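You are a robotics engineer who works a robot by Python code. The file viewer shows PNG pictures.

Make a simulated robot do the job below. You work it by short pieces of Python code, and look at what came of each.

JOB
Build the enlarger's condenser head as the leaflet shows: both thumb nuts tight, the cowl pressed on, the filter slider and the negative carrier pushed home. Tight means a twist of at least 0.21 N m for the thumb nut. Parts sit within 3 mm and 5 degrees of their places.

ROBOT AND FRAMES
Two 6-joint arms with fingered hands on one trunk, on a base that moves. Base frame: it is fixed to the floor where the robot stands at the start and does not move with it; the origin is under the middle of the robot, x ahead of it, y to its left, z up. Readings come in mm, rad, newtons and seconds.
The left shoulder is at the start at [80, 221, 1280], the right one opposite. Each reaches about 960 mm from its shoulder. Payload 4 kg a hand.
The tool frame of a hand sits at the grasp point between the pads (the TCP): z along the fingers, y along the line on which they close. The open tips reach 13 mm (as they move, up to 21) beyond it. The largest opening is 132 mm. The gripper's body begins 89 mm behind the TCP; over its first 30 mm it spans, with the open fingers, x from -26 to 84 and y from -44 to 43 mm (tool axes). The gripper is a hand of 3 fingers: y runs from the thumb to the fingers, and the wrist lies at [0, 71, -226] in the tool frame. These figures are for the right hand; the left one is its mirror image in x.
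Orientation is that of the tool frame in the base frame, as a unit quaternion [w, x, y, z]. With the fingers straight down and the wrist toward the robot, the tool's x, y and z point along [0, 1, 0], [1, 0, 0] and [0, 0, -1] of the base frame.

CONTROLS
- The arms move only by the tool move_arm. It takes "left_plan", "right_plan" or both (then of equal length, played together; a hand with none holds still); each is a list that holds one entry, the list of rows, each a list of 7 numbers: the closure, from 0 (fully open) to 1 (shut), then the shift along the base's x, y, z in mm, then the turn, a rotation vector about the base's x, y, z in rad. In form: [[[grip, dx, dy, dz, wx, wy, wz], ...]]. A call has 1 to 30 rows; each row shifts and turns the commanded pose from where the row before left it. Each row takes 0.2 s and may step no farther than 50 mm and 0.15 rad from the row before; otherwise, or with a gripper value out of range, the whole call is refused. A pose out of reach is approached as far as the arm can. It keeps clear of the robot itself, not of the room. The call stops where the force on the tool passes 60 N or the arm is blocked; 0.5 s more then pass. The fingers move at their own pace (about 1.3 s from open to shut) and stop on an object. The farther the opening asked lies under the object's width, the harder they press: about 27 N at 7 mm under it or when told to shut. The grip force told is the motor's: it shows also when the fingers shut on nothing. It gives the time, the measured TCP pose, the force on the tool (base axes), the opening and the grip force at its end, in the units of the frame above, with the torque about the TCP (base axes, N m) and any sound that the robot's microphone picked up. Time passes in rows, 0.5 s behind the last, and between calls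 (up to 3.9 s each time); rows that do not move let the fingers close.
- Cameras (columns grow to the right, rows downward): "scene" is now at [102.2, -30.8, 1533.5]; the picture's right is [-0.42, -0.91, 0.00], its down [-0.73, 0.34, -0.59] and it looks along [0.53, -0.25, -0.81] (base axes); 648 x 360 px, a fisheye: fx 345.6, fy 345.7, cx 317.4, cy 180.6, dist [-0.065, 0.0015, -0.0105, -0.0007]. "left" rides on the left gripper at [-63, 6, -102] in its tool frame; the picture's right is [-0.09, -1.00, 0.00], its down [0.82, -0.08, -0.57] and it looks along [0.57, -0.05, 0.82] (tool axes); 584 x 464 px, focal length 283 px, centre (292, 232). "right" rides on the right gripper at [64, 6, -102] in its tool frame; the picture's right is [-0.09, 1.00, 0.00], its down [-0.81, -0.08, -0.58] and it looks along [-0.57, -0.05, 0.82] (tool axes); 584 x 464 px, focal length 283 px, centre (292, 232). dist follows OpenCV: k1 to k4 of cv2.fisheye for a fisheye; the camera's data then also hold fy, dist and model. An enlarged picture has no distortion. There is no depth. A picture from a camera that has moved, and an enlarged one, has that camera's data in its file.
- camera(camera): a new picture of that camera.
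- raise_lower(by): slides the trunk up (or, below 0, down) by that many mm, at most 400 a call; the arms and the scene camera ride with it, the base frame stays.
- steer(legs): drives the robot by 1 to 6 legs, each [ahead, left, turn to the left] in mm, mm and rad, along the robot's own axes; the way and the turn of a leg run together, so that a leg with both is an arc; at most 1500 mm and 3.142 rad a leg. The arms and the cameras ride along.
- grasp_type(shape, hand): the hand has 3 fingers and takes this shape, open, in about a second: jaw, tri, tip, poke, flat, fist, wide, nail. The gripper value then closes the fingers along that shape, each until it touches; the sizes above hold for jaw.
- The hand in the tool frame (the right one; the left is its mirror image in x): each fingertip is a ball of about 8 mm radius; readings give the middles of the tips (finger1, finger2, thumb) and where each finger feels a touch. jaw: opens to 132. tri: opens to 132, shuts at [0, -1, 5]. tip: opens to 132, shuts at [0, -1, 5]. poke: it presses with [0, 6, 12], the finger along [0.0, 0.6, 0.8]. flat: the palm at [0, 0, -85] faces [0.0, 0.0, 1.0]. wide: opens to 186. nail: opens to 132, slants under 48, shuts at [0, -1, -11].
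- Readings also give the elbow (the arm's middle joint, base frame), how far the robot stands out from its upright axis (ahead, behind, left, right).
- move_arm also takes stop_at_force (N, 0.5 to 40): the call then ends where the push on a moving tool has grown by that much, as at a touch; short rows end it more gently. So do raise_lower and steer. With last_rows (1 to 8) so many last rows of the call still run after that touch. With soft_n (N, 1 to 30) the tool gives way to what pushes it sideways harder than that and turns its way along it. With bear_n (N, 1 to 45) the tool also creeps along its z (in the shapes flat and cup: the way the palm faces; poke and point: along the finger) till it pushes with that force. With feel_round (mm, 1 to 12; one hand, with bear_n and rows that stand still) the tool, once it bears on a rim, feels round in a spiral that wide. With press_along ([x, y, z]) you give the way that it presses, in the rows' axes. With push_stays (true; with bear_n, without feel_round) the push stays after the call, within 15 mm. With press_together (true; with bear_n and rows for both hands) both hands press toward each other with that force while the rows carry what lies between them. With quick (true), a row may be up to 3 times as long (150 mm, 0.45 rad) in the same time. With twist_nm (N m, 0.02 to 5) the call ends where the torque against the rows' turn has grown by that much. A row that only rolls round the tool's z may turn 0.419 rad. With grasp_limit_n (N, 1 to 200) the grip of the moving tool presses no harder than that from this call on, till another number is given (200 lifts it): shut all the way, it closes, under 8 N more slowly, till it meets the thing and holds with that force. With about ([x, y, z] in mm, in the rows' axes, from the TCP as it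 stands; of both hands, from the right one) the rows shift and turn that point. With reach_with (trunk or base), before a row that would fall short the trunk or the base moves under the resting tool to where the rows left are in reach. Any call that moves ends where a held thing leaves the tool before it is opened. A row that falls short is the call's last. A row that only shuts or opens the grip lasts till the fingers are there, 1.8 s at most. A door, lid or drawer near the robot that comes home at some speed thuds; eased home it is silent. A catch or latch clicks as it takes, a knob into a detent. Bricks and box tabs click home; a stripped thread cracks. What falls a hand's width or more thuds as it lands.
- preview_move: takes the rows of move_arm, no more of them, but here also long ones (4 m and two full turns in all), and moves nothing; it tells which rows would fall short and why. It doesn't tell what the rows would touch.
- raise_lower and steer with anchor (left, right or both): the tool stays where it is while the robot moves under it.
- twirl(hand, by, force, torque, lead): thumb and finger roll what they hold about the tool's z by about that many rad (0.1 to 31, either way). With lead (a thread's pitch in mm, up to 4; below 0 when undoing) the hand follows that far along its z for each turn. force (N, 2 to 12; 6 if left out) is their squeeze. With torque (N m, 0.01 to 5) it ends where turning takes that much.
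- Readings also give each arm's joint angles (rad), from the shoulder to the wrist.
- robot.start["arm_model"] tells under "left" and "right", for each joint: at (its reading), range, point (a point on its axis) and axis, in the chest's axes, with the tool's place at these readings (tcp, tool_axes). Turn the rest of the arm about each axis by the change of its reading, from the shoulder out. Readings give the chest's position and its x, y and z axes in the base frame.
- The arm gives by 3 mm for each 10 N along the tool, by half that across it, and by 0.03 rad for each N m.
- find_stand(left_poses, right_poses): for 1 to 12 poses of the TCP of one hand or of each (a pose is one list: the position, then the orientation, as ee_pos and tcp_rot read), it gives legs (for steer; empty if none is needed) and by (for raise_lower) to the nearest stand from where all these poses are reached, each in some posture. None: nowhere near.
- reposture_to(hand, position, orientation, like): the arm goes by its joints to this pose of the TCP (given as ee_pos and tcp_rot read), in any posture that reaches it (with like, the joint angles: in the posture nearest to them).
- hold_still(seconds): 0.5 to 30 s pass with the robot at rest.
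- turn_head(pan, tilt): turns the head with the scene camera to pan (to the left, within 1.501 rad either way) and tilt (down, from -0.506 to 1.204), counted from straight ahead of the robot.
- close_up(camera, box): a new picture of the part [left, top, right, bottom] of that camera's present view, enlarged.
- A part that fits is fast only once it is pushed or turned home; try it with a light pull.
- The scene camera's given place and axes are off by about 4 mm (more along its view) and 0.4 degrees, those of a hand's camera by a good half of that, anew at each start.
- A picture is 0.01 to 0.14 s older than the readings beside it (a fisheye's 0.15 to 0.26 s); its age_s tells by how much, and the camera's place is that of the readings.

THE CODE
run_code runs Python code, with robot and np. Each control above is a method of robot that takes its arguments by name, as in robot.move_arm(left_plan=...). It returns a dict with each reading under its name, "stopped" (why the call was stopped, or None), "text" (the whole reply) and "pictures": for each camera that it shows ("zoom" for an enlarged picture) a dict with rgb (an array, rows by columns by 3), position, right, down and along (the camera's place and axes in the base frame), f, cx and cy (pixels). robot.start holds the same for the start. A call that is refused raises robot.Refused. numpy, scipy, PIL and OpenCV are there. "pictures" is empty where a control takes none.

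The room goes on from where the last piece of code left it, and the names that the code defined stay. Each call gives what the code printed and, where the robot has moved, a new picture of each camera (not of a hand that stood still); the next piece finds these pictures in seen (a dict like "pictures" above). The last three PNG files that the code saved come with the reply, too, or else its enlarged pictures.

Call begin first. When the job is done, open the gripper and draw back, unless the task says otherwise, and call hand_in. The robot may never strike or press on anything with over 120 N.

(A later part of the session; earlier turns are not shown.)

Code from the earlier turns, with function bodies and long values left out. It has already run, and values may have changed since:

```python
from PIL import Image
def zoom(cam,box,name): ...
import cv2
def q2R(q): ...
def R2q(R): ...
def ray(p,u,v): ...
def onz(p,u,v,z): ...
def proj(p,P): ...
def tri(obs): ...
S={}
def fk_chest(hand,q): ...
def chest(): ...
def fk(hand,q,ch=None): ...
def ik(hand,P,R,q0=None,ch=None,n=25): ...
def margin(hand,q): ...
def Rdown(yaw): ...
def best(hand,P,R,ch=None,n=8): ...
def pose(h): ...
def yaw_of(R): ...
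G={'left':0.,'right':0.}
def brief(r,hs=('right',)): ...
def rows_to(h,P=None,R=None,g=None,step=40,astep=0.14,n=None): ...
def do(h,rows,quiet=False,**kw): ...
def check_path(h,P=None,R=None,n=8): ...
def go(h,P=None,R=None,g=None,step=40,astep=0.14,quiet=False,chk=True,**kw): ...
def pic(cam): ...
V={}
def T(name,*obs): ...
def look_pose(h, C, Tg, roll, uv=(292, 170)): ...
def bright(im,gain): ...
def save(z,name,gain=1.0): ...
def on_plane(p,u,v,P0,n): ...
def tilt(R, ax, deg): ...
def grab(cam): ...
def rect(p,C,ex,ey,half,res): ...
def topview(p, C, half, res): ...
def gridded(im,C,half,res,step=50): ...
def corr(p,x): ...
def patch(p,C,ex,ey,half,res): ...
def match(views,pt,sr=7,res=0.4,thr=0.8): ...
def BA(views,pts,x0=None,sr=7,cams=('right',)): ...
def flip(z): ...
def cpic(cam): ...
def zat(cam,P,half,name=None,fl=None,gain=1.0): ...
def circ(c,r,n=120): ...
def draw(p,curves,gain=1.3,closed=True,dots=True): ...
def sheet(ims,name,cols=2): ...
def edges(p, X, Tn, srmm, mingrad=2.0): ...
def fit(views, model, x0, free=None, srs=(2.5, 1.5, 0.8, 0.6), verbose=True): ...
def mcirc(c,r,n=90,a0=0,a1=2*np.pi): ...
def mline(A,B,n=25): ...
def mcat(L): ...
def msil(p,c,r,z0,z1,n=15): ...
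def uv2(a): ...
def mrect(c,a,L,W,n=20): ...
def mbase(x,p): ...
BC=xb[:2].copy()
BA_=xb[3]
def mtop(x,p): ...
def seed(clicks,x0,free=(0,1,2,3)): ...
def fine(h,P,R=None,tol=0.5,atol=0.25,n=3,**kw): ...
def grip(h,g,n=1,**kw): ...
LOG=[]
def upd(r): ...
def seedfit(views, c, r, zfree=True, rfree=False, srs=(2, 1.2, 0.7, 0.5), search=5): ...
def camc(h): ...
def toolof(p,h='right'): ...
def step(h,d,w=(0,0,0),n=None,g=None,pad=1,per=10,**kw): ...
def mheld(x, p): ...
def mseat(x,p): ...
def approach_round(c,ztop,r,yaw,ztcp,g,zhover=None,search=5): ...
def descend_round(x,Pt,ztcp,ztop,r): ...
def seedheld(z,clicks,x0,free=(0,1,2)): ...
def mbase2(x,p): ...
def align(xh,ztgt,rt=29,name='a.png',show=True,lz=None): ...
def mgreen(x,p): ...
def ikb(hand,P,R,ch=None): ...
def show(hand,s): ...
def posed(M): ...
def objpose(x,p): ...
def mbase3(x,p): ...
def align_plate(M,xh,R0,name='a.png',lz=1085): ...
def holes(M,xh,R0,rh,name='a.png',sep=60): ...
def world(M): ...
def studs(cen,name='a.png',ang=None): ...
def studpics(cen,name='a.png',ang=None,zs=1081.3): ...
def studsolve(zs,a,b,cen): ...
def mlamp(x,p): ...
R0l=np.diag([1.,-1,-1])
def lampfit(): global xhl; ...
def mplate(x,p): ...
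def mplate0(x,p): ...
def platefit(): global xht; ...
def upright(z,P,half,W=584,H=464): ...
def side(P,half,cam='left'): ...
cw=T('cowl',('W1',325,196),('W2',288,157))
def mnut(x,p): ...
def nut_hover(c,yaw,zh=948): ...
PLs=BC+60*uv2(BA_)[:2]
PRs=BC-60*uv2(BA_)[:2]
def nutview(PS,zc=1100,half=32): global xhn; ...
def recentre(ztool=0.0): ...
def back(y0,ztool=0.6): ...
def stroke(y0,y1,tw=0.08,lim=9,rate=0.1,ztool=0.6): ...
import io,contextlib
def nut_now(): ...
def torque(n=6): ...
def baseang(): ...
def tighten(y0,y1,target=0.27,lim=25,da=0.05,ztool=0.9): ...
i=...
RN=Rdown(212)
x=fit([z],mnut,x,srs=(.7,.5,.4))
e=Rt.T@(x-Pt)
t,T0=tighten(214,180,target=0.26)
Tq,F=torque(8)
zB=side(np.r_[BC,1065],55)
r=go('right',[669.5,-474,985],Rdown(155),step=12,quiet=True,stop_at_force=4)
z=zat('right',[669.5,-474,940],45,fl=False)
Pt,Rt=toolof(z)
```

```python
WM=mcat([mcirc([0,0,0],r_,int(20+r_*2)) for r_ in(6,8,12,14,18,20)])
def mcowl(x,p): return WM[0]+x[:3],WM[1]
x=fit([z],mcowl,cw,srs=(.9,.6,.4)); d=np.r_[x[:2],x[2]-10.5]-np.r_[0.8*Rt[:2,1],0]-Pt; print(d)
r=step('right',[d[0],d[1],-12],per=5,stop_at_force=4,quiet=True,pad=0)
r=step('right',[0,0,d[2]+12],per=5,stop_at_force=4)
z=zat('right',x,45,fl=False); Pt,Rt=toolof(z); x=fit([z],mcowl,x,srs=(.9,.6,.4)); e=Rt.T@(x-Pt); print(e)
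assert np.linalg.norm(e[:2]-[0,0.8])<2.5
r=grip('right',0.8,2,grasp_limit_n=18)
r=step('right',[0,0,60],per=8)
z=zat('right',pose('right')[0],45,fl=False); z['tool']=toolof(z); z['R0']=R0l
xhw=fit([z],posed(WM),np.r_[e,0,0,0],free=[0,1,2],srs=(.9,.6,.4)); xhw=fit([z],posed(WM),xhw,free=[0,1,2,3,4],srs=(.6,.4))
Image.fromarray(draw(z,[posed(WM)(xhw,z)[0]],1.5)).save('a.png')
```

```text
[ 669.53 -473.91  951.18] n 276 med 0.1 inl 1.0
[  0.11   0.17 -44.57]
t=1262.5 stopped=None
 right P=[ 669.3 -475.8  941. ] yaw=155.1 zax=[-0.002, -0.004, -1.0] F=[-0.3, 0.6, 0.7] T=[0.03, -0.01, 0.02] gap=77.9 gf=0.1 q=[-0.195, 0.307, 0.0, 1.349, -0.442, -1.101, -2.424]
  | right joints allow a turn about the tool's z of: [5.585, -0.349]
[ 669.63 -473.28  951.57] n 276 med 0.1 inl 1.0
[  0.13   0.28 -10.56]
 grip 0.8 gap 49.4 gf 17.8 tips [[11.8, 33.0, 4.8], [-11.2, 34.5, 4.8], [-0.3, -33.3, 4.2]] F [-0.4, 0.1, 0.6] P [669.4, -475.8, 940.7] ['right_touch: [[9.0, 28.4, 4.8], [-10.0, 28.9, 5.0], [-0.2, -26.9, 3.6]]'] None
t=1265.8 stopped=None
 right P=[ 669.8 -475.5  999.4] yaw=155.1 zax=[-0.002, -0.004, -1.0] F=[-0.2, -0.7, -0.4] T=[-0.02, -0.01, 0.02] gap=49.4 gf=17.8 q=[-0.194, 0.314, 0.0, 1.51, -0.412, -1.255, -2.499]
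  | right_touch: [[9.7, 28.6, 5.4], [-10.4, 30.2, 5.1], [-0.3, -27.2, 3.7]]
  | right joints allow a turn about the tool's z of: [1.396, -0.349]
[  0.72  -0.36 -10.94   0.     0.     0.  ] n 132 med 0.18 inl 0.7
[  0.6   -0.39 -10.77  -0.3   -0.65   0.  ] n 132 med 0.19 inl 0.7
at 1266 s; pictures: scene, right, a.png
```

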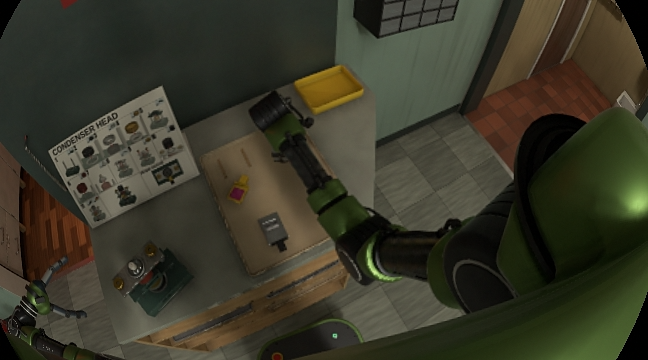

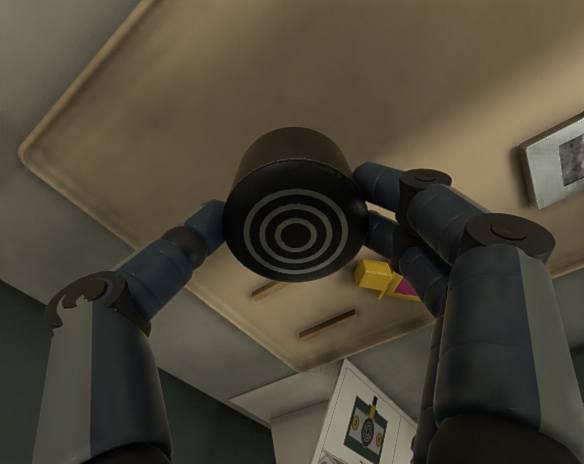

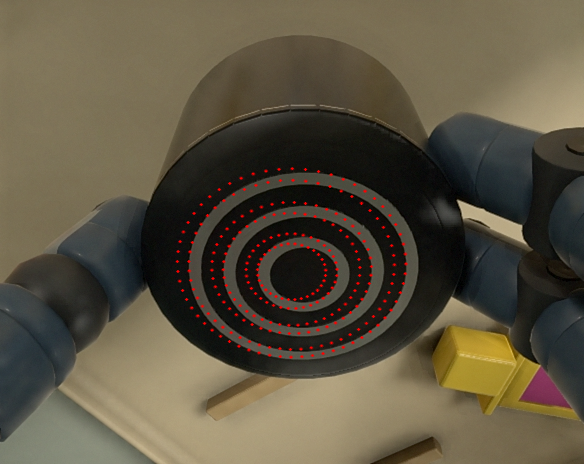

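```python
Pt,Rt=z['tool']; c_=Rt.T@(on_plane(z,299,272,Pt-10.6*Rt[:,2],Rt[:,2])-Pt)
xhw=fit([z],posed(WM),np.r_[c_,0,0,0],free=[0,1,2],srs=(.7,.5,.4)); xhw=fit([z],posed(WM),xhw,free=[0,1,2,3,4],srs=(.5,.4))
RW=Rdown(203)
r=go('right',[600,-380,1110],Rdown(165),step=25,quiet=True)
r=go('right',[530,-190,1152],Rdown(188),step=25,quiet=True)
r=go('right',np.r_[BC,1152]-RW@np.r_[xhw[:2],0],RW,step=20); upd(robot.hold_still(seconds=0.5))
def cowlview(zc):
    global xhw
    upd(robot.hold_still(seconds=0.5))
    z=zat('right',pose('right')[0],42,fl=False); z['tool']=toolof(z); z['R0']=R0l
    xhw=fit([z],posed(WM),xhw,free=[0,1,2,3,4],srs=(.8,.5,.4)); C,Q=objpose(xhw,z); Cb=C-45.5*Q[:,2]; print('top',C,'bottom',Cb,'up',Q[:,2].round(3).tolist())
    zn=zat('right',np.r_[PRs,1082],22,fl=False)
    with contextlib.redirect_stdout(io.StringIO()): x=seedfit([zn],np.r_[PRs,1082.5],4.37,zfree=False,search=3)[:3]
    x=fit([zn],mnut,x,srs=(.7,.5,.4)); ctr=x[:2]+60*uv2(BA_)[:2]; print('axis from nut',ctr,'diff',ctr-Cb[:2])
    z2=side(np.r_[BC,zc],38)
    sheet([draw(z,[posed(WM)(xhw,z)[0]],1.5),draw(zn,[mnut(x,0)[0]]),bright(z2['rgb'],1.4)],'a.png',3)
    return C,Cb,Q,ctr,x
C,Cb,Q,ctr,xn=cowlview(1100)
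```

```text
[  0.08   1.67 -11.31   0.     0.     0.  ] n 276 med 0.08 inl 1.0
[  0.15   1.71 -11.41   0.7    0.12   0.  ] n 276 med 0.08 inl 1.0
t=1272.7 stopped=None
 right P=[ 451.   -23.8 1153. ] yaw=-157.0 zax=[0.004, -0.005, -1.0] F=[0.0, 0.5, -0.1] T=[-0.02, -0.03, 0.0] gap=49.5 gf=17.9 q=[-1.077, 0.595, 0.0, 1.524, -0.419, -1.539, -2.578]
  | right_touch: [[8.7, 28.0, 5.0], [-9.6, 27.8, 4.4], [0.2, -27.1, 4.1]]
  | right joints allow a turn about the tool's z of: [1.047, -0.349]
[  0.4    1.36 -11.53   0.52  -0.8    0.  ] n 276 med 0.07 inl 1.0
top [ 449.65  -25.23 1163.84] bottom [ 449.95  -24.48 1118.35] up [-0.007, -0.016, 1.0]
[ 476.28  -77.34 1081.63] n 105 med 0.02 inl 0.99
axis from nut [449.67 -23.56] diff [-0.28  0.92]
at 1274 s; pictures: scene, right, a.png
```

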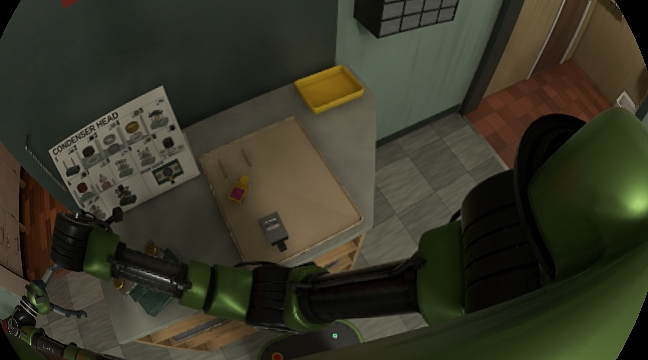

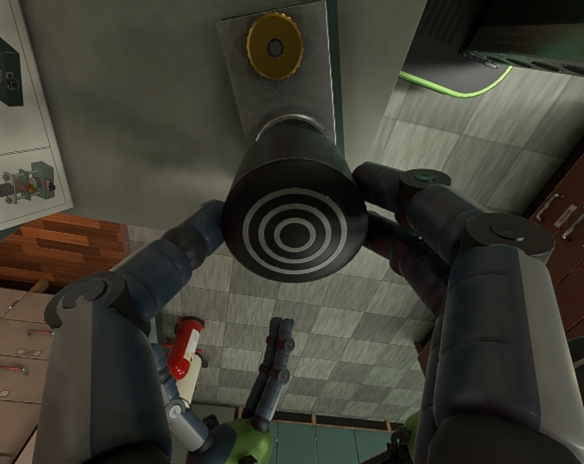

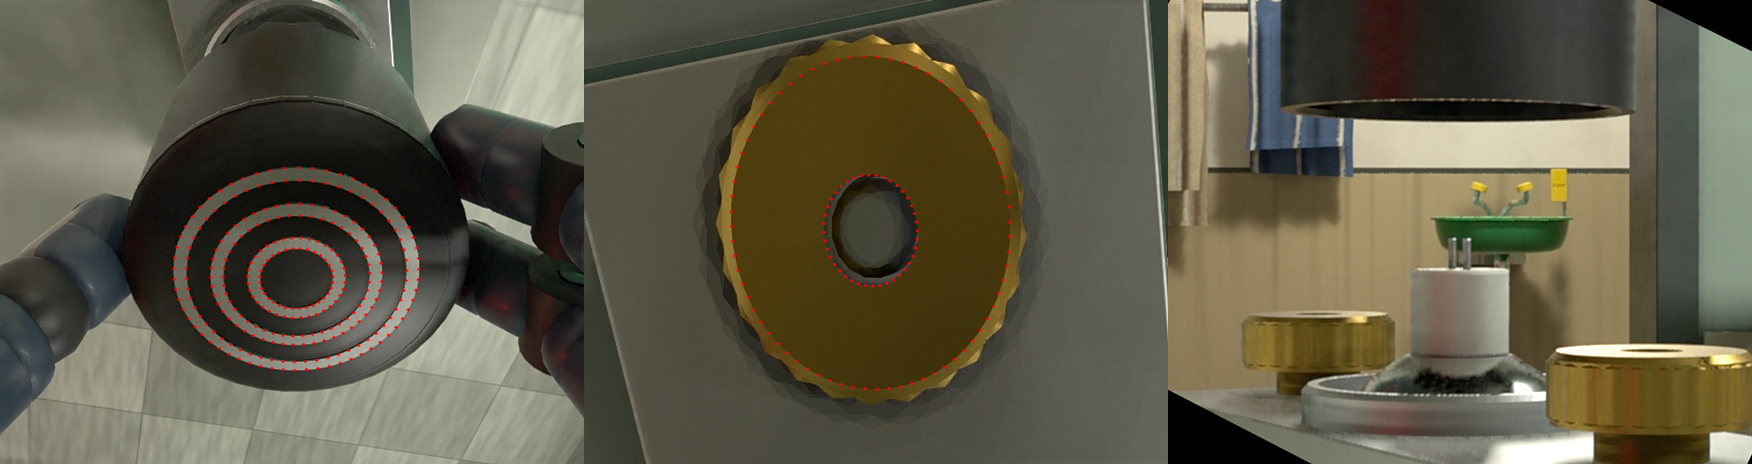

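```python
w=np.cross(Q[:,2],[0,0,1.])*0.6
r=step('right',np.r_[ctr-Cb[:2],-10],w,per=5,stop_at_force=2.5,quiet=True,pad=0,about=(Cb-pose('right')[0]).tolist())
r=step('right',[0,0,-32],per=4,stop_at_force=2.5)
C,Cb,Q,ctr,xn=cowlview(1085)
```

```text
t=1276.8 stopped=None
 right P=[ 451.5  -22.9 1110. ] yaw=-157.2 zax=[-0.003, -0.012, -1.0] F=[0.4, -0.3, -0.4] T=[0.01, 0.0, 0.01] gap=49.5 gf=18.3 q=[-1.079, 0.562, 0.0, 1.452, -0.421, -1.456, -2.539]
  | right_touch: [[8.6, 28.5, 5.5], [-9.6, 28.7, 4.2], [-0.5, -27.2, 3.9]]
  | right joints allow a turn about the tool's z of: [1.222, -0.349]
[  0.36   1.35 -11.48   0.49  -0.83   0.  ] n 276 med 0.07 inl 1.0
top [ 448.62  -22.87 1122.55] bottom [ 448.7   -22.68 1077.06] up [-0.002, -0.004, 1.0]
[ 476.11  -76.98 1082.1 ] n 107 med 0.02 inl 0.98
axis from nut [449.51 -23.2 ] diff [ 0.81 -0.52]
at 1277 s; pictures: scene, right, a.png
```

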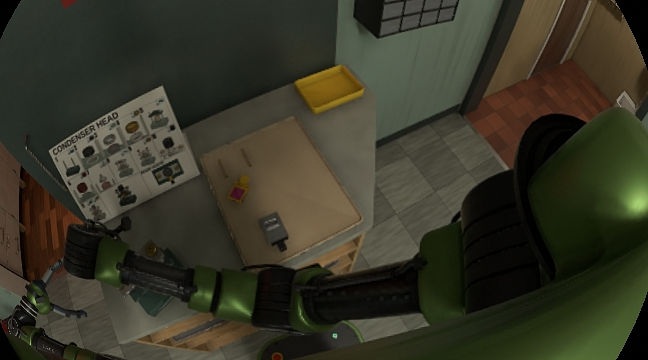

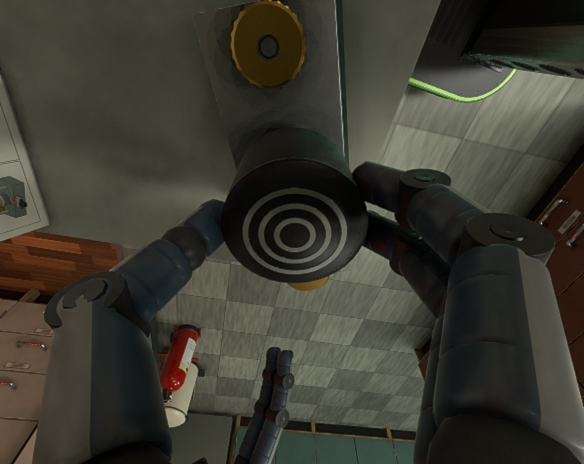

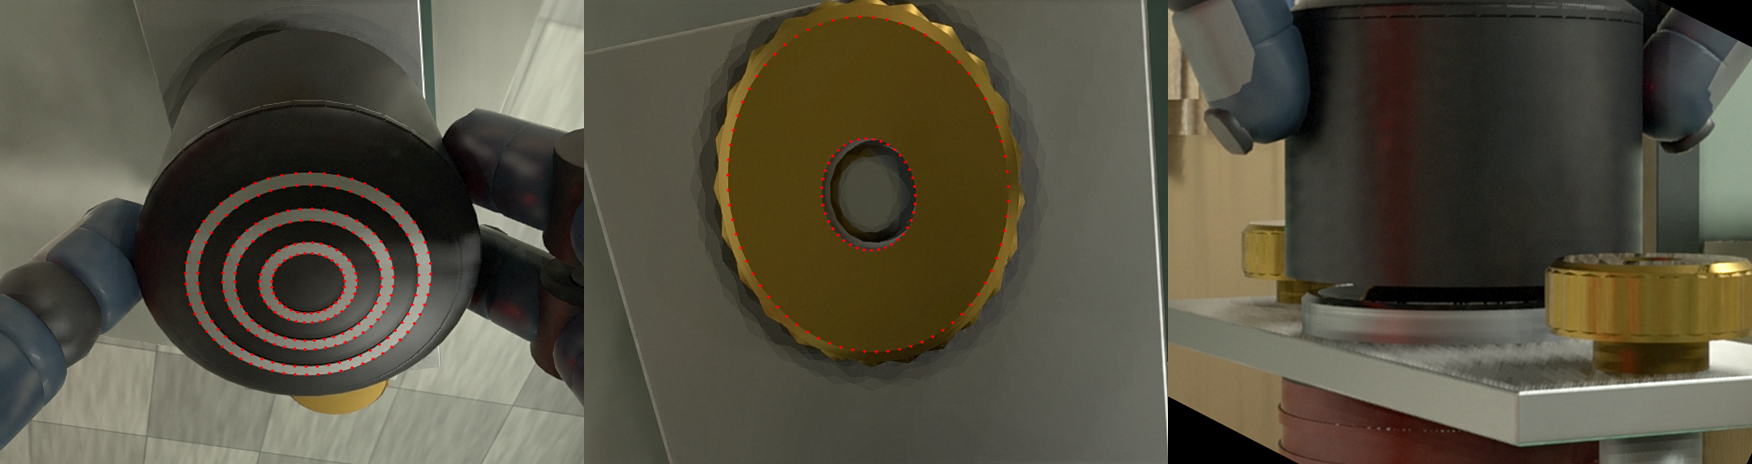

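```python
r=step('right',[1.0,-0.5,-2],per=2,stop_at_force=3,quiet=True,pad=0)
r=step('right',[0,0,-10],per=1.0,stop_at_force=4)
C,Cb,Q,ctr,xn=cowlview(1085)
```

```text
t=1280.7 stopped=stopped in row 10 (right hand): the force on the tool changed by as much as was asked; the commanded pose now lies on the row's line, as far along as the tool got
 right P=[ 450.8  -22.7 1101.2] yaw=-157.2 zax=[-0.003, -0.012, -1.0] F=[1.4, -3.3, 0.8] T=[-0.05, 0.02, -0.03] gap=49.8 gf=17.8 q=[-1.077, 0.555, 0.0, 1.435, -0.422, -1.435, -2.531]
  | right_touch: [[8.7, 27.0, 5.1], [-9.5, 28.2, 5.5], [0.1, -26.7, 3.9]]
  | right joints allow a turn about the tool's z of: [1.222, -0.349]
  | heard: snap
  | stopped in row 10 (right hand): the force on the tool changed by as much as was asked; the commanded pose now lies on the row's line, as far along as the tool got
[  0.55   1.23 -11.72   0.36  -0.71   0.  ] n 276 med 0.07 inl 1.0
top [ 449.83  -24.17 1113.65] bottom [ 449.76  -24.15 1068.15] up [0.002, -0.0, 1.0]
[ 475.85  -77.35 1081.97] n 108 med 0.02 inl 1.0
axis from nut [449.24 -23.57] diff [-0.52  0.59]
at 1281 s; pictures: scene, right, a.png
```

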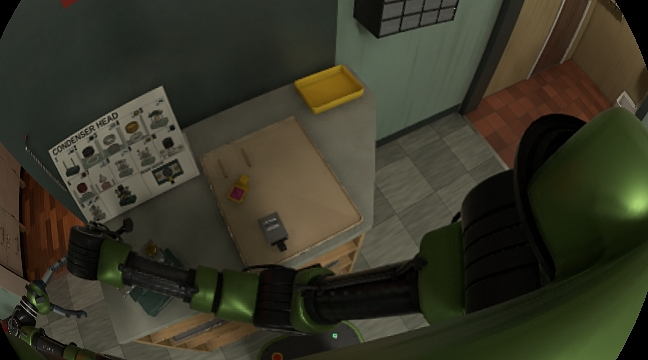

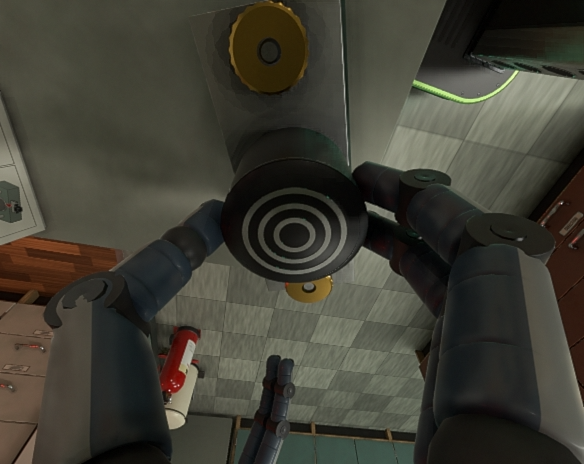

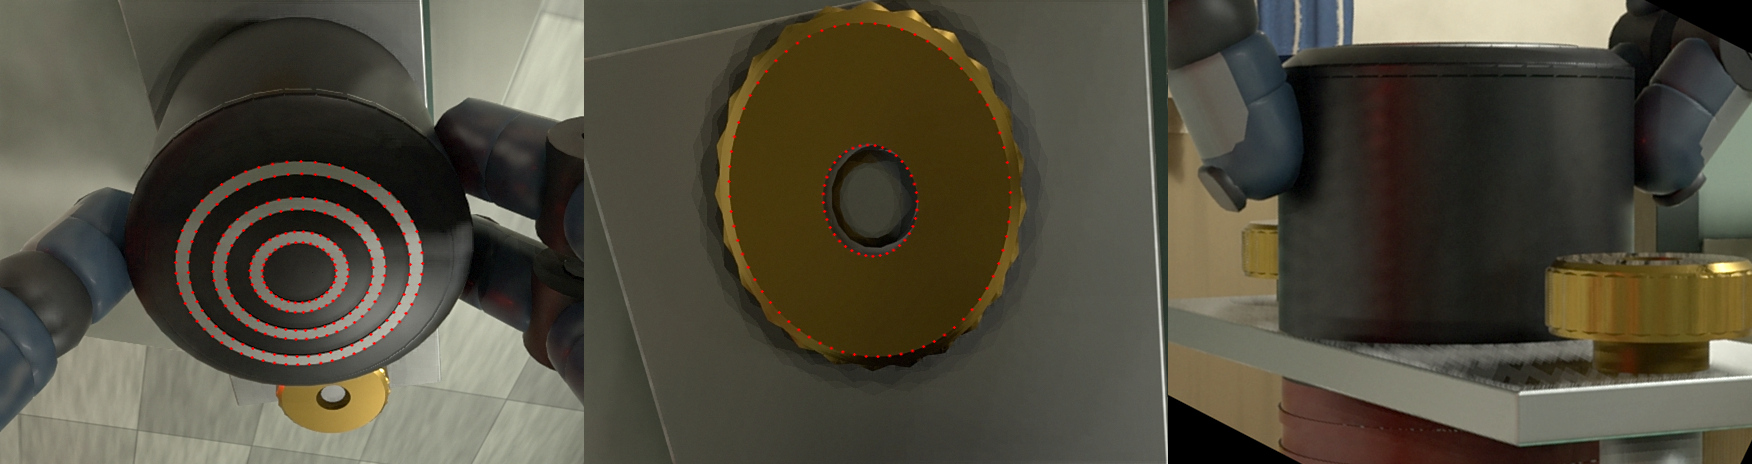

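```python
r=do('right',[[0.8,0,0,0,0,0,0]]*10,bear_n=12,soft_n=2)
C1,Cb,Q,ctr,xn=cowlview(1085); print('top above nut',C1[2]-xn[2])
r=step('right',[0,0,5],per=0.5,stop_at_force=3.5)
C2,Cb,Q,ctr,xn=cowlview(1085); print('top above nut',C2[2]-xn[2])
print(torque(2))
```

```text
t=1283.3 stopped=None
 right P=[ 452.5  -23.  1100.9] yaw=-157.2 zax=[-0.001, -0.012, -1.0] F=[-0.2, -2.0, 12.2] T=[-0.03, 0.08, 0.02] gap=49.9 gf=18.2 q=[-1.075, 0.555, 0.0, 1.433, -0.421, -1.428, -2.531]
  | right_touch: [[9.0, 27.6, 5.5], [-10.0, 27.5, 5.2], [0.1, -26.8, 4.3]]
  | right joints allow a turn about the tool's z of: [1.222, -0.349]
[  0.41   1.42 -12.46   0.33  -0.58   0.  ] n 276 med 0.07 inl 1.0
top [ 449.42  -24.17 1113.93] bottom [ 449.41  -24.08 1068.43] up [0.0, -0.002, 1.0]
[ 475.52  -77.31 1082.28] n 110 med 0.02 inl 0.98
axis from nut [448.91 -23.53] diff [-0.5   0.55]
top above nut 31.642978498862703
t=1284.9 stopped=stopped in row 3 (right hand): the force on the tool changed by as much as was asked; the commanded pose now lies on the row's line, as far along as the tool got
 right P=[ 452.2  -23.1 1101. ] yaw=-157.2 zax=[-0.004, -0.014, -1.0] F=[2.1, -1.0, 0.8] T=[0.0, 0.07, 0.02] gap=49.9 gf=18.3 q=[-1.075, 0.553, 0.0, 1.44, -0.421, -1.435, -2.532]
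  | right_touch: [[8.9, 28.5, 5.3], [-10.0, 28.7, 5.2], [-0.4, -27.2, 3.6]]
  | right joints allow a turn about the tool's z of: [1.222, -0.349]
  | stopped in row 3 (right hand): the force on the tool changed by as much as was asked; the commanded pose now lies on the row's line, as far along as the tool got
[  0.35   1.48 -11.7    0.48  -0.66   0.  ] n 276 med 0.07 inl 1.0
top [ 448.9   -24.27 1113.07] bottom [ 448.88  -24.18 1067.57] up [0.001, -0.002, 1.0]
[ 475.03  -77.34 1081.34] n 108 med 0.02 inl 1.0
axis from nut [448.43 -23.56] diff [-0.45  0.62]
top above nut 31.729079728056604
(array([-0.03,  0.04, -0.01]), array([1.62, 0.58, 0.83]))
at 1286 s; pictures: scene, a.png
```

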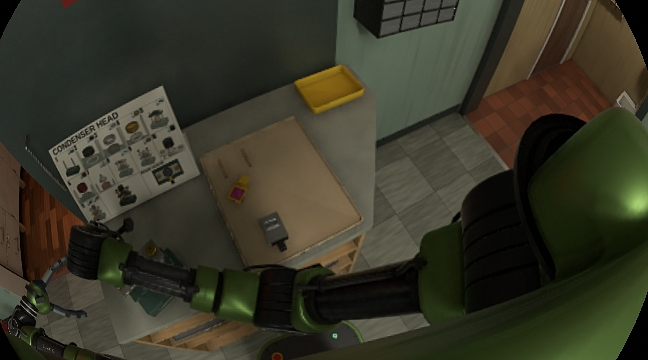

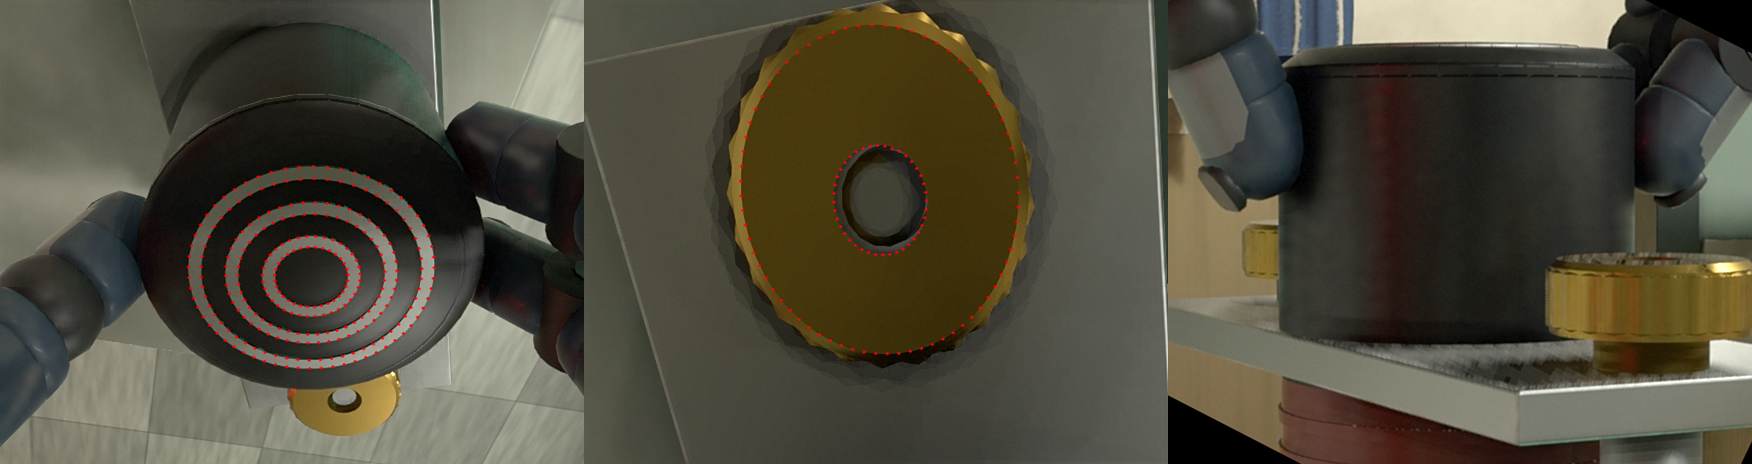

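```python
r=step('right',[0,0,3],per=0.3,stop_at_force=2.5)
print(torque(2))
C2,Cb,Q,ctr,xn=cowlview(1085); print('top above nut',C2[2]-xn[2])
r=do('right',[[0.8,0,0,0,0,0,0]]*8,bear_n=8,soft_n=2)
r=grip('right',0.42,2)
r=step('right',[0,0,45],per=8,stop_at_force=4)
z2=side(np.r_[BC,1085],45); z3=side(np.r_[BC,1010],115); sheet([bright(z2['rgb'],1.4),bright(z3['rgb'],1.4)],'b.png')
```

```text
t=1288.4 stopped=stopped in row 7 (right hand): the force on the tool changed by as much as was asked; the commanded pose now lies on the row's line, as far along as the tool got
 right P=[ 452.2  -23.2 1101.3] yaw=-157.2 zax=[-0.004, -0.014, -1.0] F=[2.0, 1.4, -2.1] T=[-0.02, 0.04, 0.0] gap=49.9 gf=18.4 q=[-1.075, 0.552, 0.0, 1.442, -0.421, -1.436, -2.532]
  | right_touch: [[8.9, 27.9, 4.6], [-10.5, 28.7, 4.6], [-0.3, -26.7, 4.1]]
  | right joints allow a turn about the tool's z of: [1.222, -0.349]
  | stopped in row 7 (right hand): the force on the tool changed by as much as was asked; the commanded pose now lies on the row's line, as far along as the tool got
(array([0.01, 0.01, 0.  ]), array([ 1.04,  1.42, -2.66]))
[  0.31   1.45 -11.42   0.5   -0.66   0.  ] n 276 med 0.07 inl 1.0
top [ 448.93  -24.22 1113.08] bottom [ 448.92  -24.13 1067.58] up [0.0, -0.002, 1.0]
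[ 475.06  -77.29 1081.35] n 109 med 0.03 inl 0.99
axis from nut [448.46 -23.51] diff [-0.46  0.62]
top above nut 31.730349818143623
t=1291.6 stopped=None
 right P=[ 452.1  -23.2 1100.5] yaw=-157.0 zax=[-0.001, -0.009, -1.0] F=[1.8, 0.7, 7.7] T=[-0.03, 0.08, -0.03] gap=49.9 gf=18.3 q=[-1.075, 0.552, 0.0, 1.44, -0.421, -1.431, -2.531]
  | right_touch: [[9.1, 28.3, 4.4], [-9.9, 28.1, 4.9], [0.0, -26.5, 3.8]]
  | right joints allow a turn about the tool's z of: [1.222, -0.349]
 grip 0.42 gap 75.3 gf 0.1 tips [[11.8, 46.2, 5.6], [-12.0, 46.0, 5.5], [0.6, -46.9, 4.6]] F [0.0, -0.5, -0.5] P [452.2, -23.1, 1100.8] [] None
t=1296.1 stopped=None
 right P=[ 450.9  -24.5 1141.7] yaw=-157.0 zax=[-0.002, -0.011, -1.0] F=[-0.3, 0.2, -1.1] T=[0.01, 0.01, 0.0] gap=75.4 gf=0.0 q=[-1.075, 0.59, 0.0, 1.499, -0.417, -1.522, -2.571]
  | right joints allow a turn about the tool's z of: [1.047, -0.349]
at 1296 s; pictures: scene, right, a.png, b.png
```

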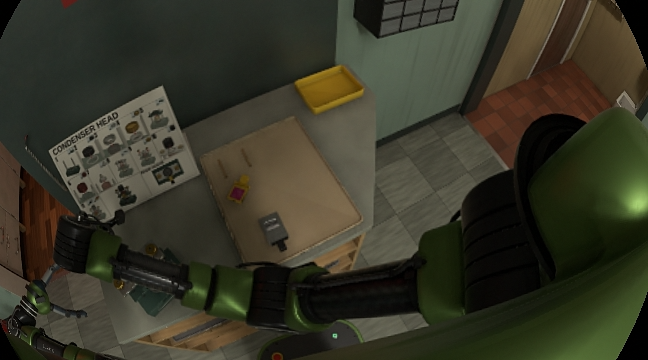

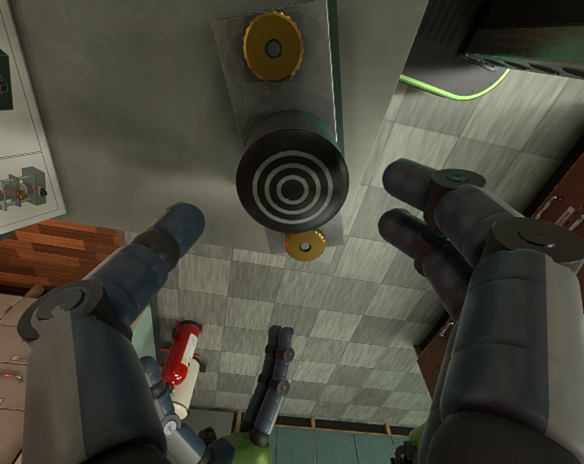

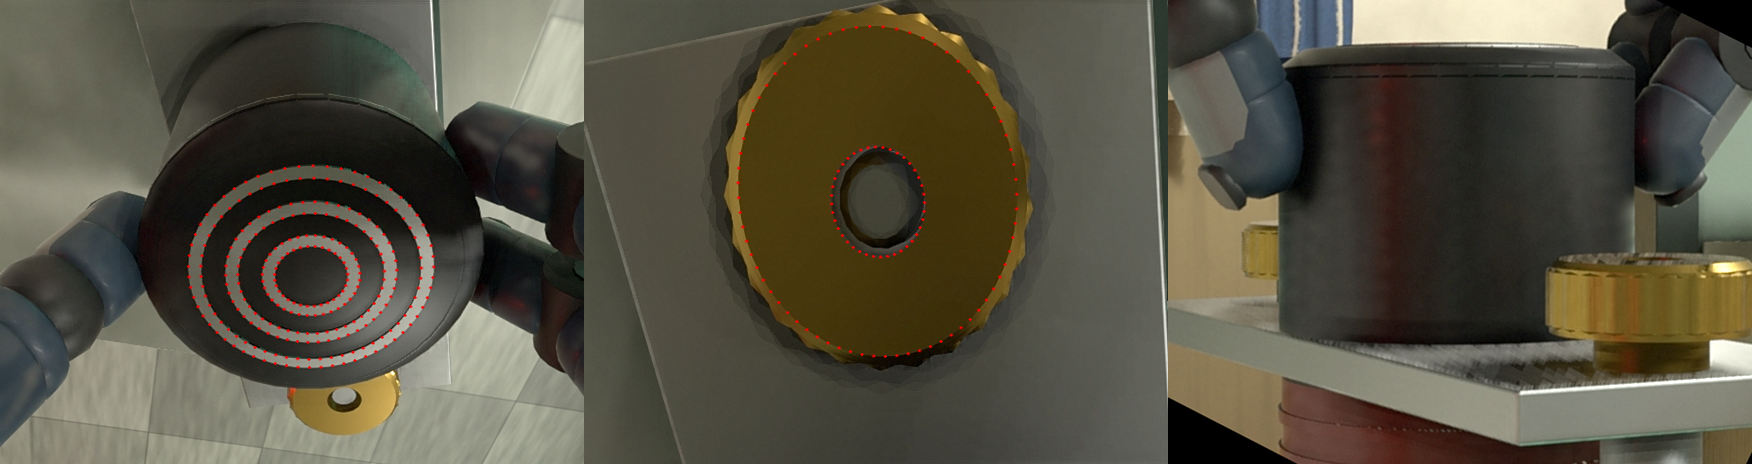

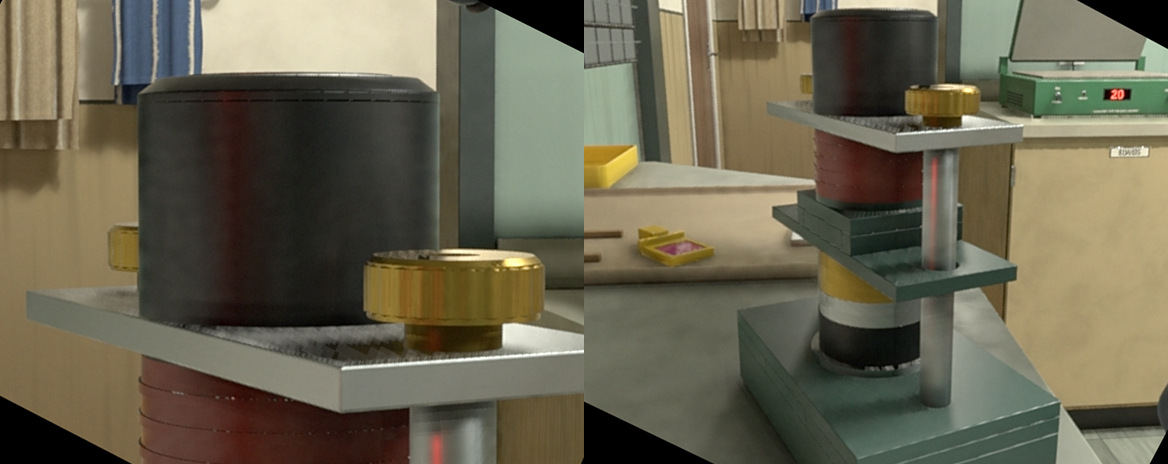

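```python
U=uv2(BA_-90); Wv=uv2(BA_)   # U: insertion direction, Wv: along the posts
c,Rc=chest()
for st in [(-60,100,1580),(-100,120,1580),(-120,150,1580)]:
    ch=(np.array(st,float),Rc); print(st)
    for nm,P,yw in [('pick',[440,-372,921],90),('pick',[440,-372,1000],90),('c0',np.r_[BC,945]-170*U,116),('c1',np.r_[BC,945]-70*U,116),('f0',np.r_[BC,1025]-125*U,116),('f1',np.r_[BC,1025]-55*U,116),('hi',np.r_[BC,1080]-150*U,120)]:
        s=[q for q in ikb('right',P,Rdown(yw),ch) if q[5]<0]
        print('  ',nm,show('right',s),[fk('right',q,ch)[2][3].round() for q in s])
    for az,roll in [(120,180),(120,200),(135,180),(135,200)]:
        Tg=np.r_[BC,960]-70*U; C=Tg+300*uv2(az)+[0,0,50]; P,R=look_pose('left',C,Tg,roll,(292,190))
        s=ik('left',P,R,q0=[0.3,-0.2,0,1.8,-2,1.2,-.2],ch=ch); print('   left',az,roll,P.round(),show('left',s))
```

```text
(-60, 100, 1580)
   pick [('[ 0.4   0.24  0.    1.21 -0.68 -1.22 -1.81]', 0.78)] [array([ 132., -171., 1225.])]
   pick [('[ 0.4   0.21  0.    1.48 -0.64 -1.41 -1.96]', 0.59)] [array([ 123., -167., 1222.])]
   c0 [('[-0.34 -0.31  0.    1.87 -0.69 -1.49 -1.66]', 0.52)] [array([ -57., -148., 1212.])]
   c1 [('[-0.37 -0.04  0.    1.63 -0.69 -1.53 -1.64]', 0.48)] [array([  36., -114., 1204.])]
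   f0 [('[-0.35 -0.19  0.    2.   -0.7  -1.69 -1.8 ]', 0.31)] [array([ -14., -133., 1205.])]
   f1 [('[-0.37 -0.    0.    1.81 -0.7  -1.7  -1.79]', 0.3)] [array([  51., -108., 1206.])]
   hi [('[-0.34 -0.24  0.    2.21 -0.7  -1.76 -1.97]', 0.24)] [array([ -31., -139., 1207.])]
   left 120 180 [ 297.  102. 1001.] []
   left 120 200 [ 293.  100. 1000.] [('[-0.82 -0.57  0.    1.82 -1.76 -0.57 -0.41]', 0.58)]
   left 135 180 [ 259.   73. 1001.] [('[-1.21 -0.52  0.    1.88 -1.2  -1.15 -0.45]', 0.64)]
   left 135 200 [ 257.   70. 1000.] [('[-1.38 -0.46  0.    1.76 -1.45 -1.35 -0.51]', 0.49)]
(-100, 120, 1580)
   pick [('[ 0.41  0.38  0.    1.   -0.7  -1.17 -1.76]', 0.84)] [array([ 138., -171., 1248.])]
   pick [('[ 0.41  0.34  0.    1.3  -0.65 -1.37 -1.93]', 0.64)] [array([ 124., -166., 1240.])]
   c0 [('[-0.23 -0.22  0.    1.8  -0.68 -1.43 -1.75]', 0.58)] [array([ -67., -112., 1207.])]
   c1 [('[-0.29  0.04  0.    1.53 -0.69 -1.46 -1.7 ]', 0.54)] [array([  27.,  -87., 1208.])]
   f0 [('[-0.26 -0.1   0.    1.92 -0.68 -1.64 -1.88]', 0.37)] [array([ -23., -102., 1204.])]
   f1 [('[-0.29  0.08  0.    1.72 -0.69 -1.64 -1.84]', 0.36)] [array([  42.,  -82., 1210.])]
   hi [('[-0.24 -0.15  0.    2.13 -0.67 -1.71 -2.05]', 0.3)] [array([ -40., -106., 1204.])]
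   left 120 180 [ 297.  102. 1001.] []
   left 120 200 [ 293.  100. 1000.] [('[-0.74 -0.47  0.    1.76 -1.73 -0.48 -0.48]', 0.68)]
   left 135 180 [ 259.   73. 1001.] [('[-1.07 -0.43  0.    1.83 -1.18 -1.03 -0.55]', 0.73)]
   left 135 200 [ 257.   70. 1000.] [('[-1.22 -0.38  0.    1.71 -1.48 -1.19 -0.56]', 0.65)]
(-120, 150, 1580)
   pick [('[ 0.44  0.51  0.    0.8  -0.71 -1.09 -1.74]', 0.77)] [array([ 150., -164., 1271.])]
   pick [('[ 0.44  0.44  0.    1.15 -0.64 -1.31 -1.93]', 0.7)] [array([ 130., -155., 1257.])]
   c0 [('[-0.12 -0.18  0.    1.76 -0.67 -1.37 -1.84]', 0.64)] [array([ -74.,  -76., 1205.])]
   c1 [('[-0.2   0.07  0.    1.49 -0.68 -1.41 -1.76]', 0.6)] [array([  21.,  -59., 1210.])]
   f0 [('[-0.16 -0.07  0.    1.88 -0.66 -1.58 -1.95]', 0.43)] [array([ -30.,  -70., 1204.])]
   f1 [('[-0.21  0.11  0.    1.68 -0.67 -1.59 -1.9 ]', 0.42)] [array([  35.,  -55., 1213.])]
   hi [('[-0.13 -0.11  0.    2.09 -0.64 -1.65 -2.12]', 0.35)] [array([ -46.,  -72., 1204.])]
   left 120 180 [ 297.  102. 1001.] []
   left 120 200 [ 293.  100. 1000.] [('[-0.78 -0.38  0.    1.71 -1.65 -0.51 -0.56]', 0.77)]
   left 135 180 [ 259.   73. 1001.] [('[-1.06 -0.33  0.    1.77 -1.17 -1.03 -0.58]', 0.8)]
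   left 135 200 [ 257.   70. 1000.] [('[-1.18 -0.3   0.    1.65 -1.48 -1.16 -0.58]', 0.68)]
at 1296 s; pictures: none, as the robot has not moved
```

```python
r=go('right',[460,-60,1165],Rdown(195),step=15,quiet=True)
r=go('right',[520,-330,1150],Rdown(160),step=25,quiet=True)
r=go('right',[560,-620,1120],Rdown(115),step=25,quiet=True)
r=upd(robot.raise_lower(by=55,anchor='left'))
r=upd(robot.steer(legs=[[0,200,0],[-140,240,0]],anchor='left')); brief(r,('right','left')); print(S['robot x, y, heading'],S['chest position'])
```

```text
t=1315.4 stopped=None
 right P=[ 421.4 -184.6 1174.8] yaw=115.3 zax=[-0.0, 0.002, -1.0] F=[-0.5, 0.2, 0.2] T=[0.01, -0.01, -0.02] gap=75.4 gf=0.0 q=[0.038, 0.218, 0.0, 2.028, -0.628, -1.82, -2.346]
 left P=[ 455.8  192.8 1069.4] yaw=170.6 zax=[0.287, -0.676, -0.679] F=[0.0, -0.8, 0.4] T=[0.02, -0.01, 0.02] gap=132.1 gf=0.0 q=[0.052, -0.087, 0.0, 1.737, -1.941, 0.77, -0.667]
[-98.2, 115.2, -0.002] [-97.8, 115.5, 1574.0]
at 1315 s; pictures: scene, right, left
```

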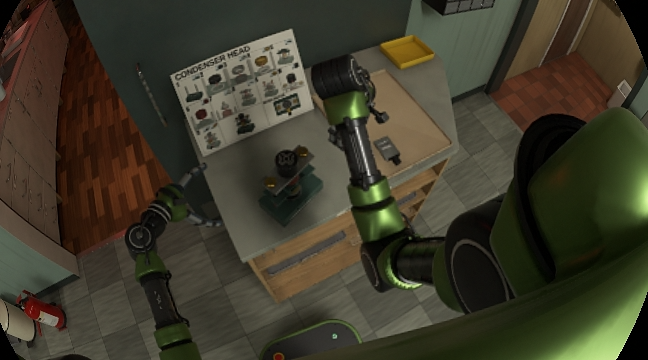

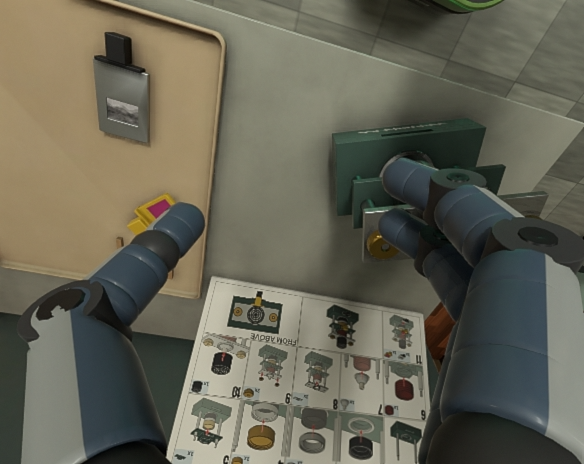

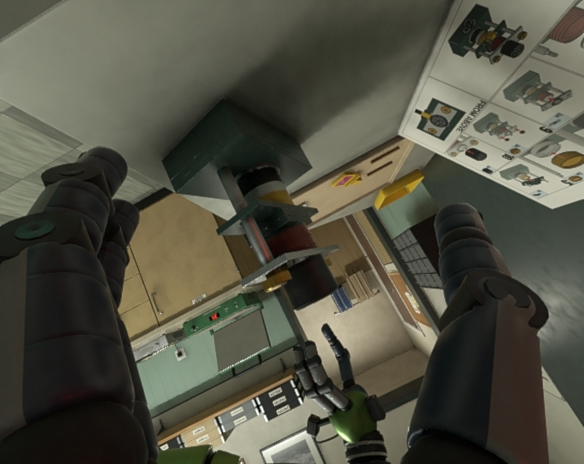

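```python
RS=Rdown(BA_)
Tg=np.r_[BC,975]-60*U; PL4,RL4=look_pose('left',np.r_[(Tg+320*uv2(130))[:2],1020],Tg,185,(292,190)); print(PL4,show('left',ikb('left',PL4,RL4)))
print(check_path('left',PL4,RL4,n=20))
r=go('right',[330,-140,1150],RS,step=25,quiet=True)
r=go('right',np.r_[BC,1010]-150*U,RS,step=15,stop_at_force=5); upd(robot.hold_still(seconds=0.5))
V['S1']=zat('right',np.r_[BC,930]-50*U,45,fl=True); V['S2']=zat('right',np.r_[BC,1014]-29*U,40,fl=True)
V['S0']=cpic('right')
sheet([bright(V[k]['rgb'],2) for k in('S1','S2')],'a.png')
```

```text
[ 266.33  102.54 1014.1 ] [('[-0.92 -0.53  0.    1.91 -1.28 -0.81 -0.61]', 0.63), ('[-0.92 -0.53  0.    1.91  1.86  0.81  2.54]', 0.47)]
(False, np.float64(0.6000000000000001), array([-0.29, -0.42,  0.  ,  1.91, -2.79,  0.17,  0.48]))
t=1324.1 stopped=None
 right P=[ 315.   -88.6 1010.5] yaw=116.5 zax=[0.0, 0.0, -1.0] F=[0.4, -0.7, 0.8] T=[-0.01, 0.0, 0.01] gap=75.4 gf=0.0 q=[-0.257, -0.182, 0.0, 1.965, -0.682, -1.606, -1.862]
  | right joints allow a turn about the tool's z of: [0.524, -1.047]
at 1325 s; pictures: scene, right, a.png
```

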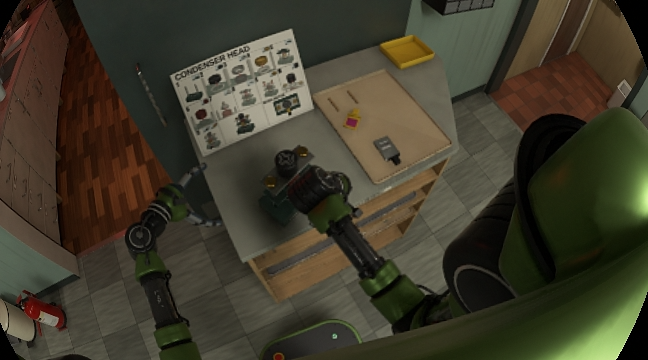

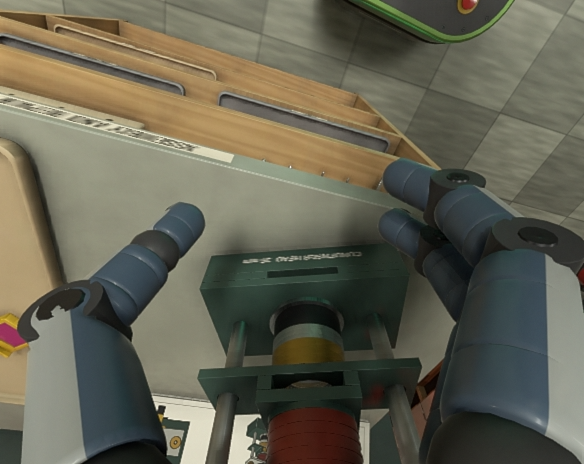

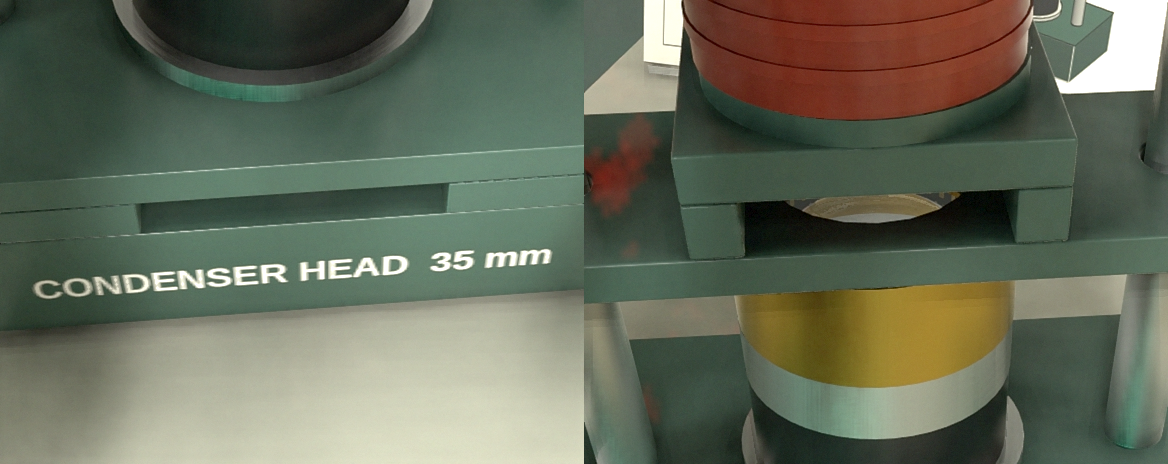

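```python
def mbase4(x,p):
    c=np.array([x[0],x[1],x[3]]); u=uv2(x[2]); v=uv2(x[2]-90)
    Ls=[mline(c-50*v-85*u,c-50*v+85*u,60),mline(c-50*v-85*u,c+20*v-85*u,20),mline(c-50*v+85*u,c+20*v+85*u,20)]
    for s in (1,-1): Ls+=[msil(p,c+s*60.0*u,6.95,c[2]+5,c[2]+35,10)]
    return mcat(Ls)
xb4=fit([V['S0']],mbase4,np.r_[BC,BA_,946.3],srs=(2,1,.6)); O=np.r_[xb4[:2],0]
def loc(X): X=np.array(X)-O; return np.array([X@U,X@Wv,X[2]])
for nm,u,v in [('top',0,183),('top',583,146),('TL',137,205),('TR',448,183),('BL',142,233),('BR',445,212),('bot',292,311)]: print(nm,loc(on_plane(V['S1'],u,v,O-50*U,U)))
for nm,u,v in [('topL',88,156),('topR',492,138),('TL',161,202),('TR',428,190),('BL',162,257),('BR',431,243),('bot',292,289)]: print(nm,loc(on_plane(V['S2'],u,v,O-29*U,U)))
r=go('right',[330,-250,1020],Rdown(105),step=20,quiet=True)
r=go('right',[440,-372,985],Rdown(92),step=20,g=0.62); upd(robot.hold_still(seconds=0.5))
V['N2']=zat('right',[478,-372,915],60,fl=True); V['N2b']=zat('right',[442,-372,915],34,fl=True)
r=go('right',[440,-440,985],Rdown(125),step=20); upd(robot.hold_still(seconds=0.5))
V['N3']=zat('right',[478,-372,915],55,fl=True); V['N3b']=zat('right',[442,-372,915],30,fl=True)
sheet([bright(V[k]['rgb'],1.6) for k in('N2','N2b','N3','N3b')],'a.png')
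```

```text
[450.95 -23.9  116.05 945.08] n 132 med 0.12 inl 0.77
top [-50.    53.6  945.03]
top [-50.   -54.65 944.07]
TL [-50.    29.8  936.79]
TR [-50.   -29.55 936.75]
BL [-50.    29.86 928.96]
BR [-50.   -29.56 928.68]
bot [-50.     1.48 901.21]
topL [ -29.     32.87 1025.26]
topR [ -29.    -33.06 1025.18]
TL [ -29.     22.3  1017.49]
TR [ -29.    -22.87 1017.33]
BL [ -29.     23.49 1008.12]
BR [ -29.    -23.93 1008.16]
bot [ -29.      1.07 1001.01]
t=1329.9 stopped=None
 right P=[ 441.6 -373.3  984.2] yaw=92.2 zax=[-0.0, 0.002, -1.0] F=[-1.4, 0.1, 0.7] T=[0.01, 0.0, 0.0] gap=49.5 gf=0.0 q=[0.41, 0.318, 0.0, 1.309, -0.639, -1.332, -1.957]
  | right joints allow a turn about the tool's z of: [1.571, -0.873]
t=1332.1 stopped=None
 right P=[ 439.6 -440.4  985.5] yaw=125.0 zax=[0.004, 0.001, -1.0] F=[-0.3, 0.5, -0.2] T=[0.05, 0.03, -0.01] gap=49.5 gf=0.0 q=[0.588, 0.328, 0.0, 1.295, -0.284, -0.974, -2.684]
  | right joints allow a turn about the tool's z of: [2.094, -0.175]
at 1333 s; pictures: scene, right, a.png
```

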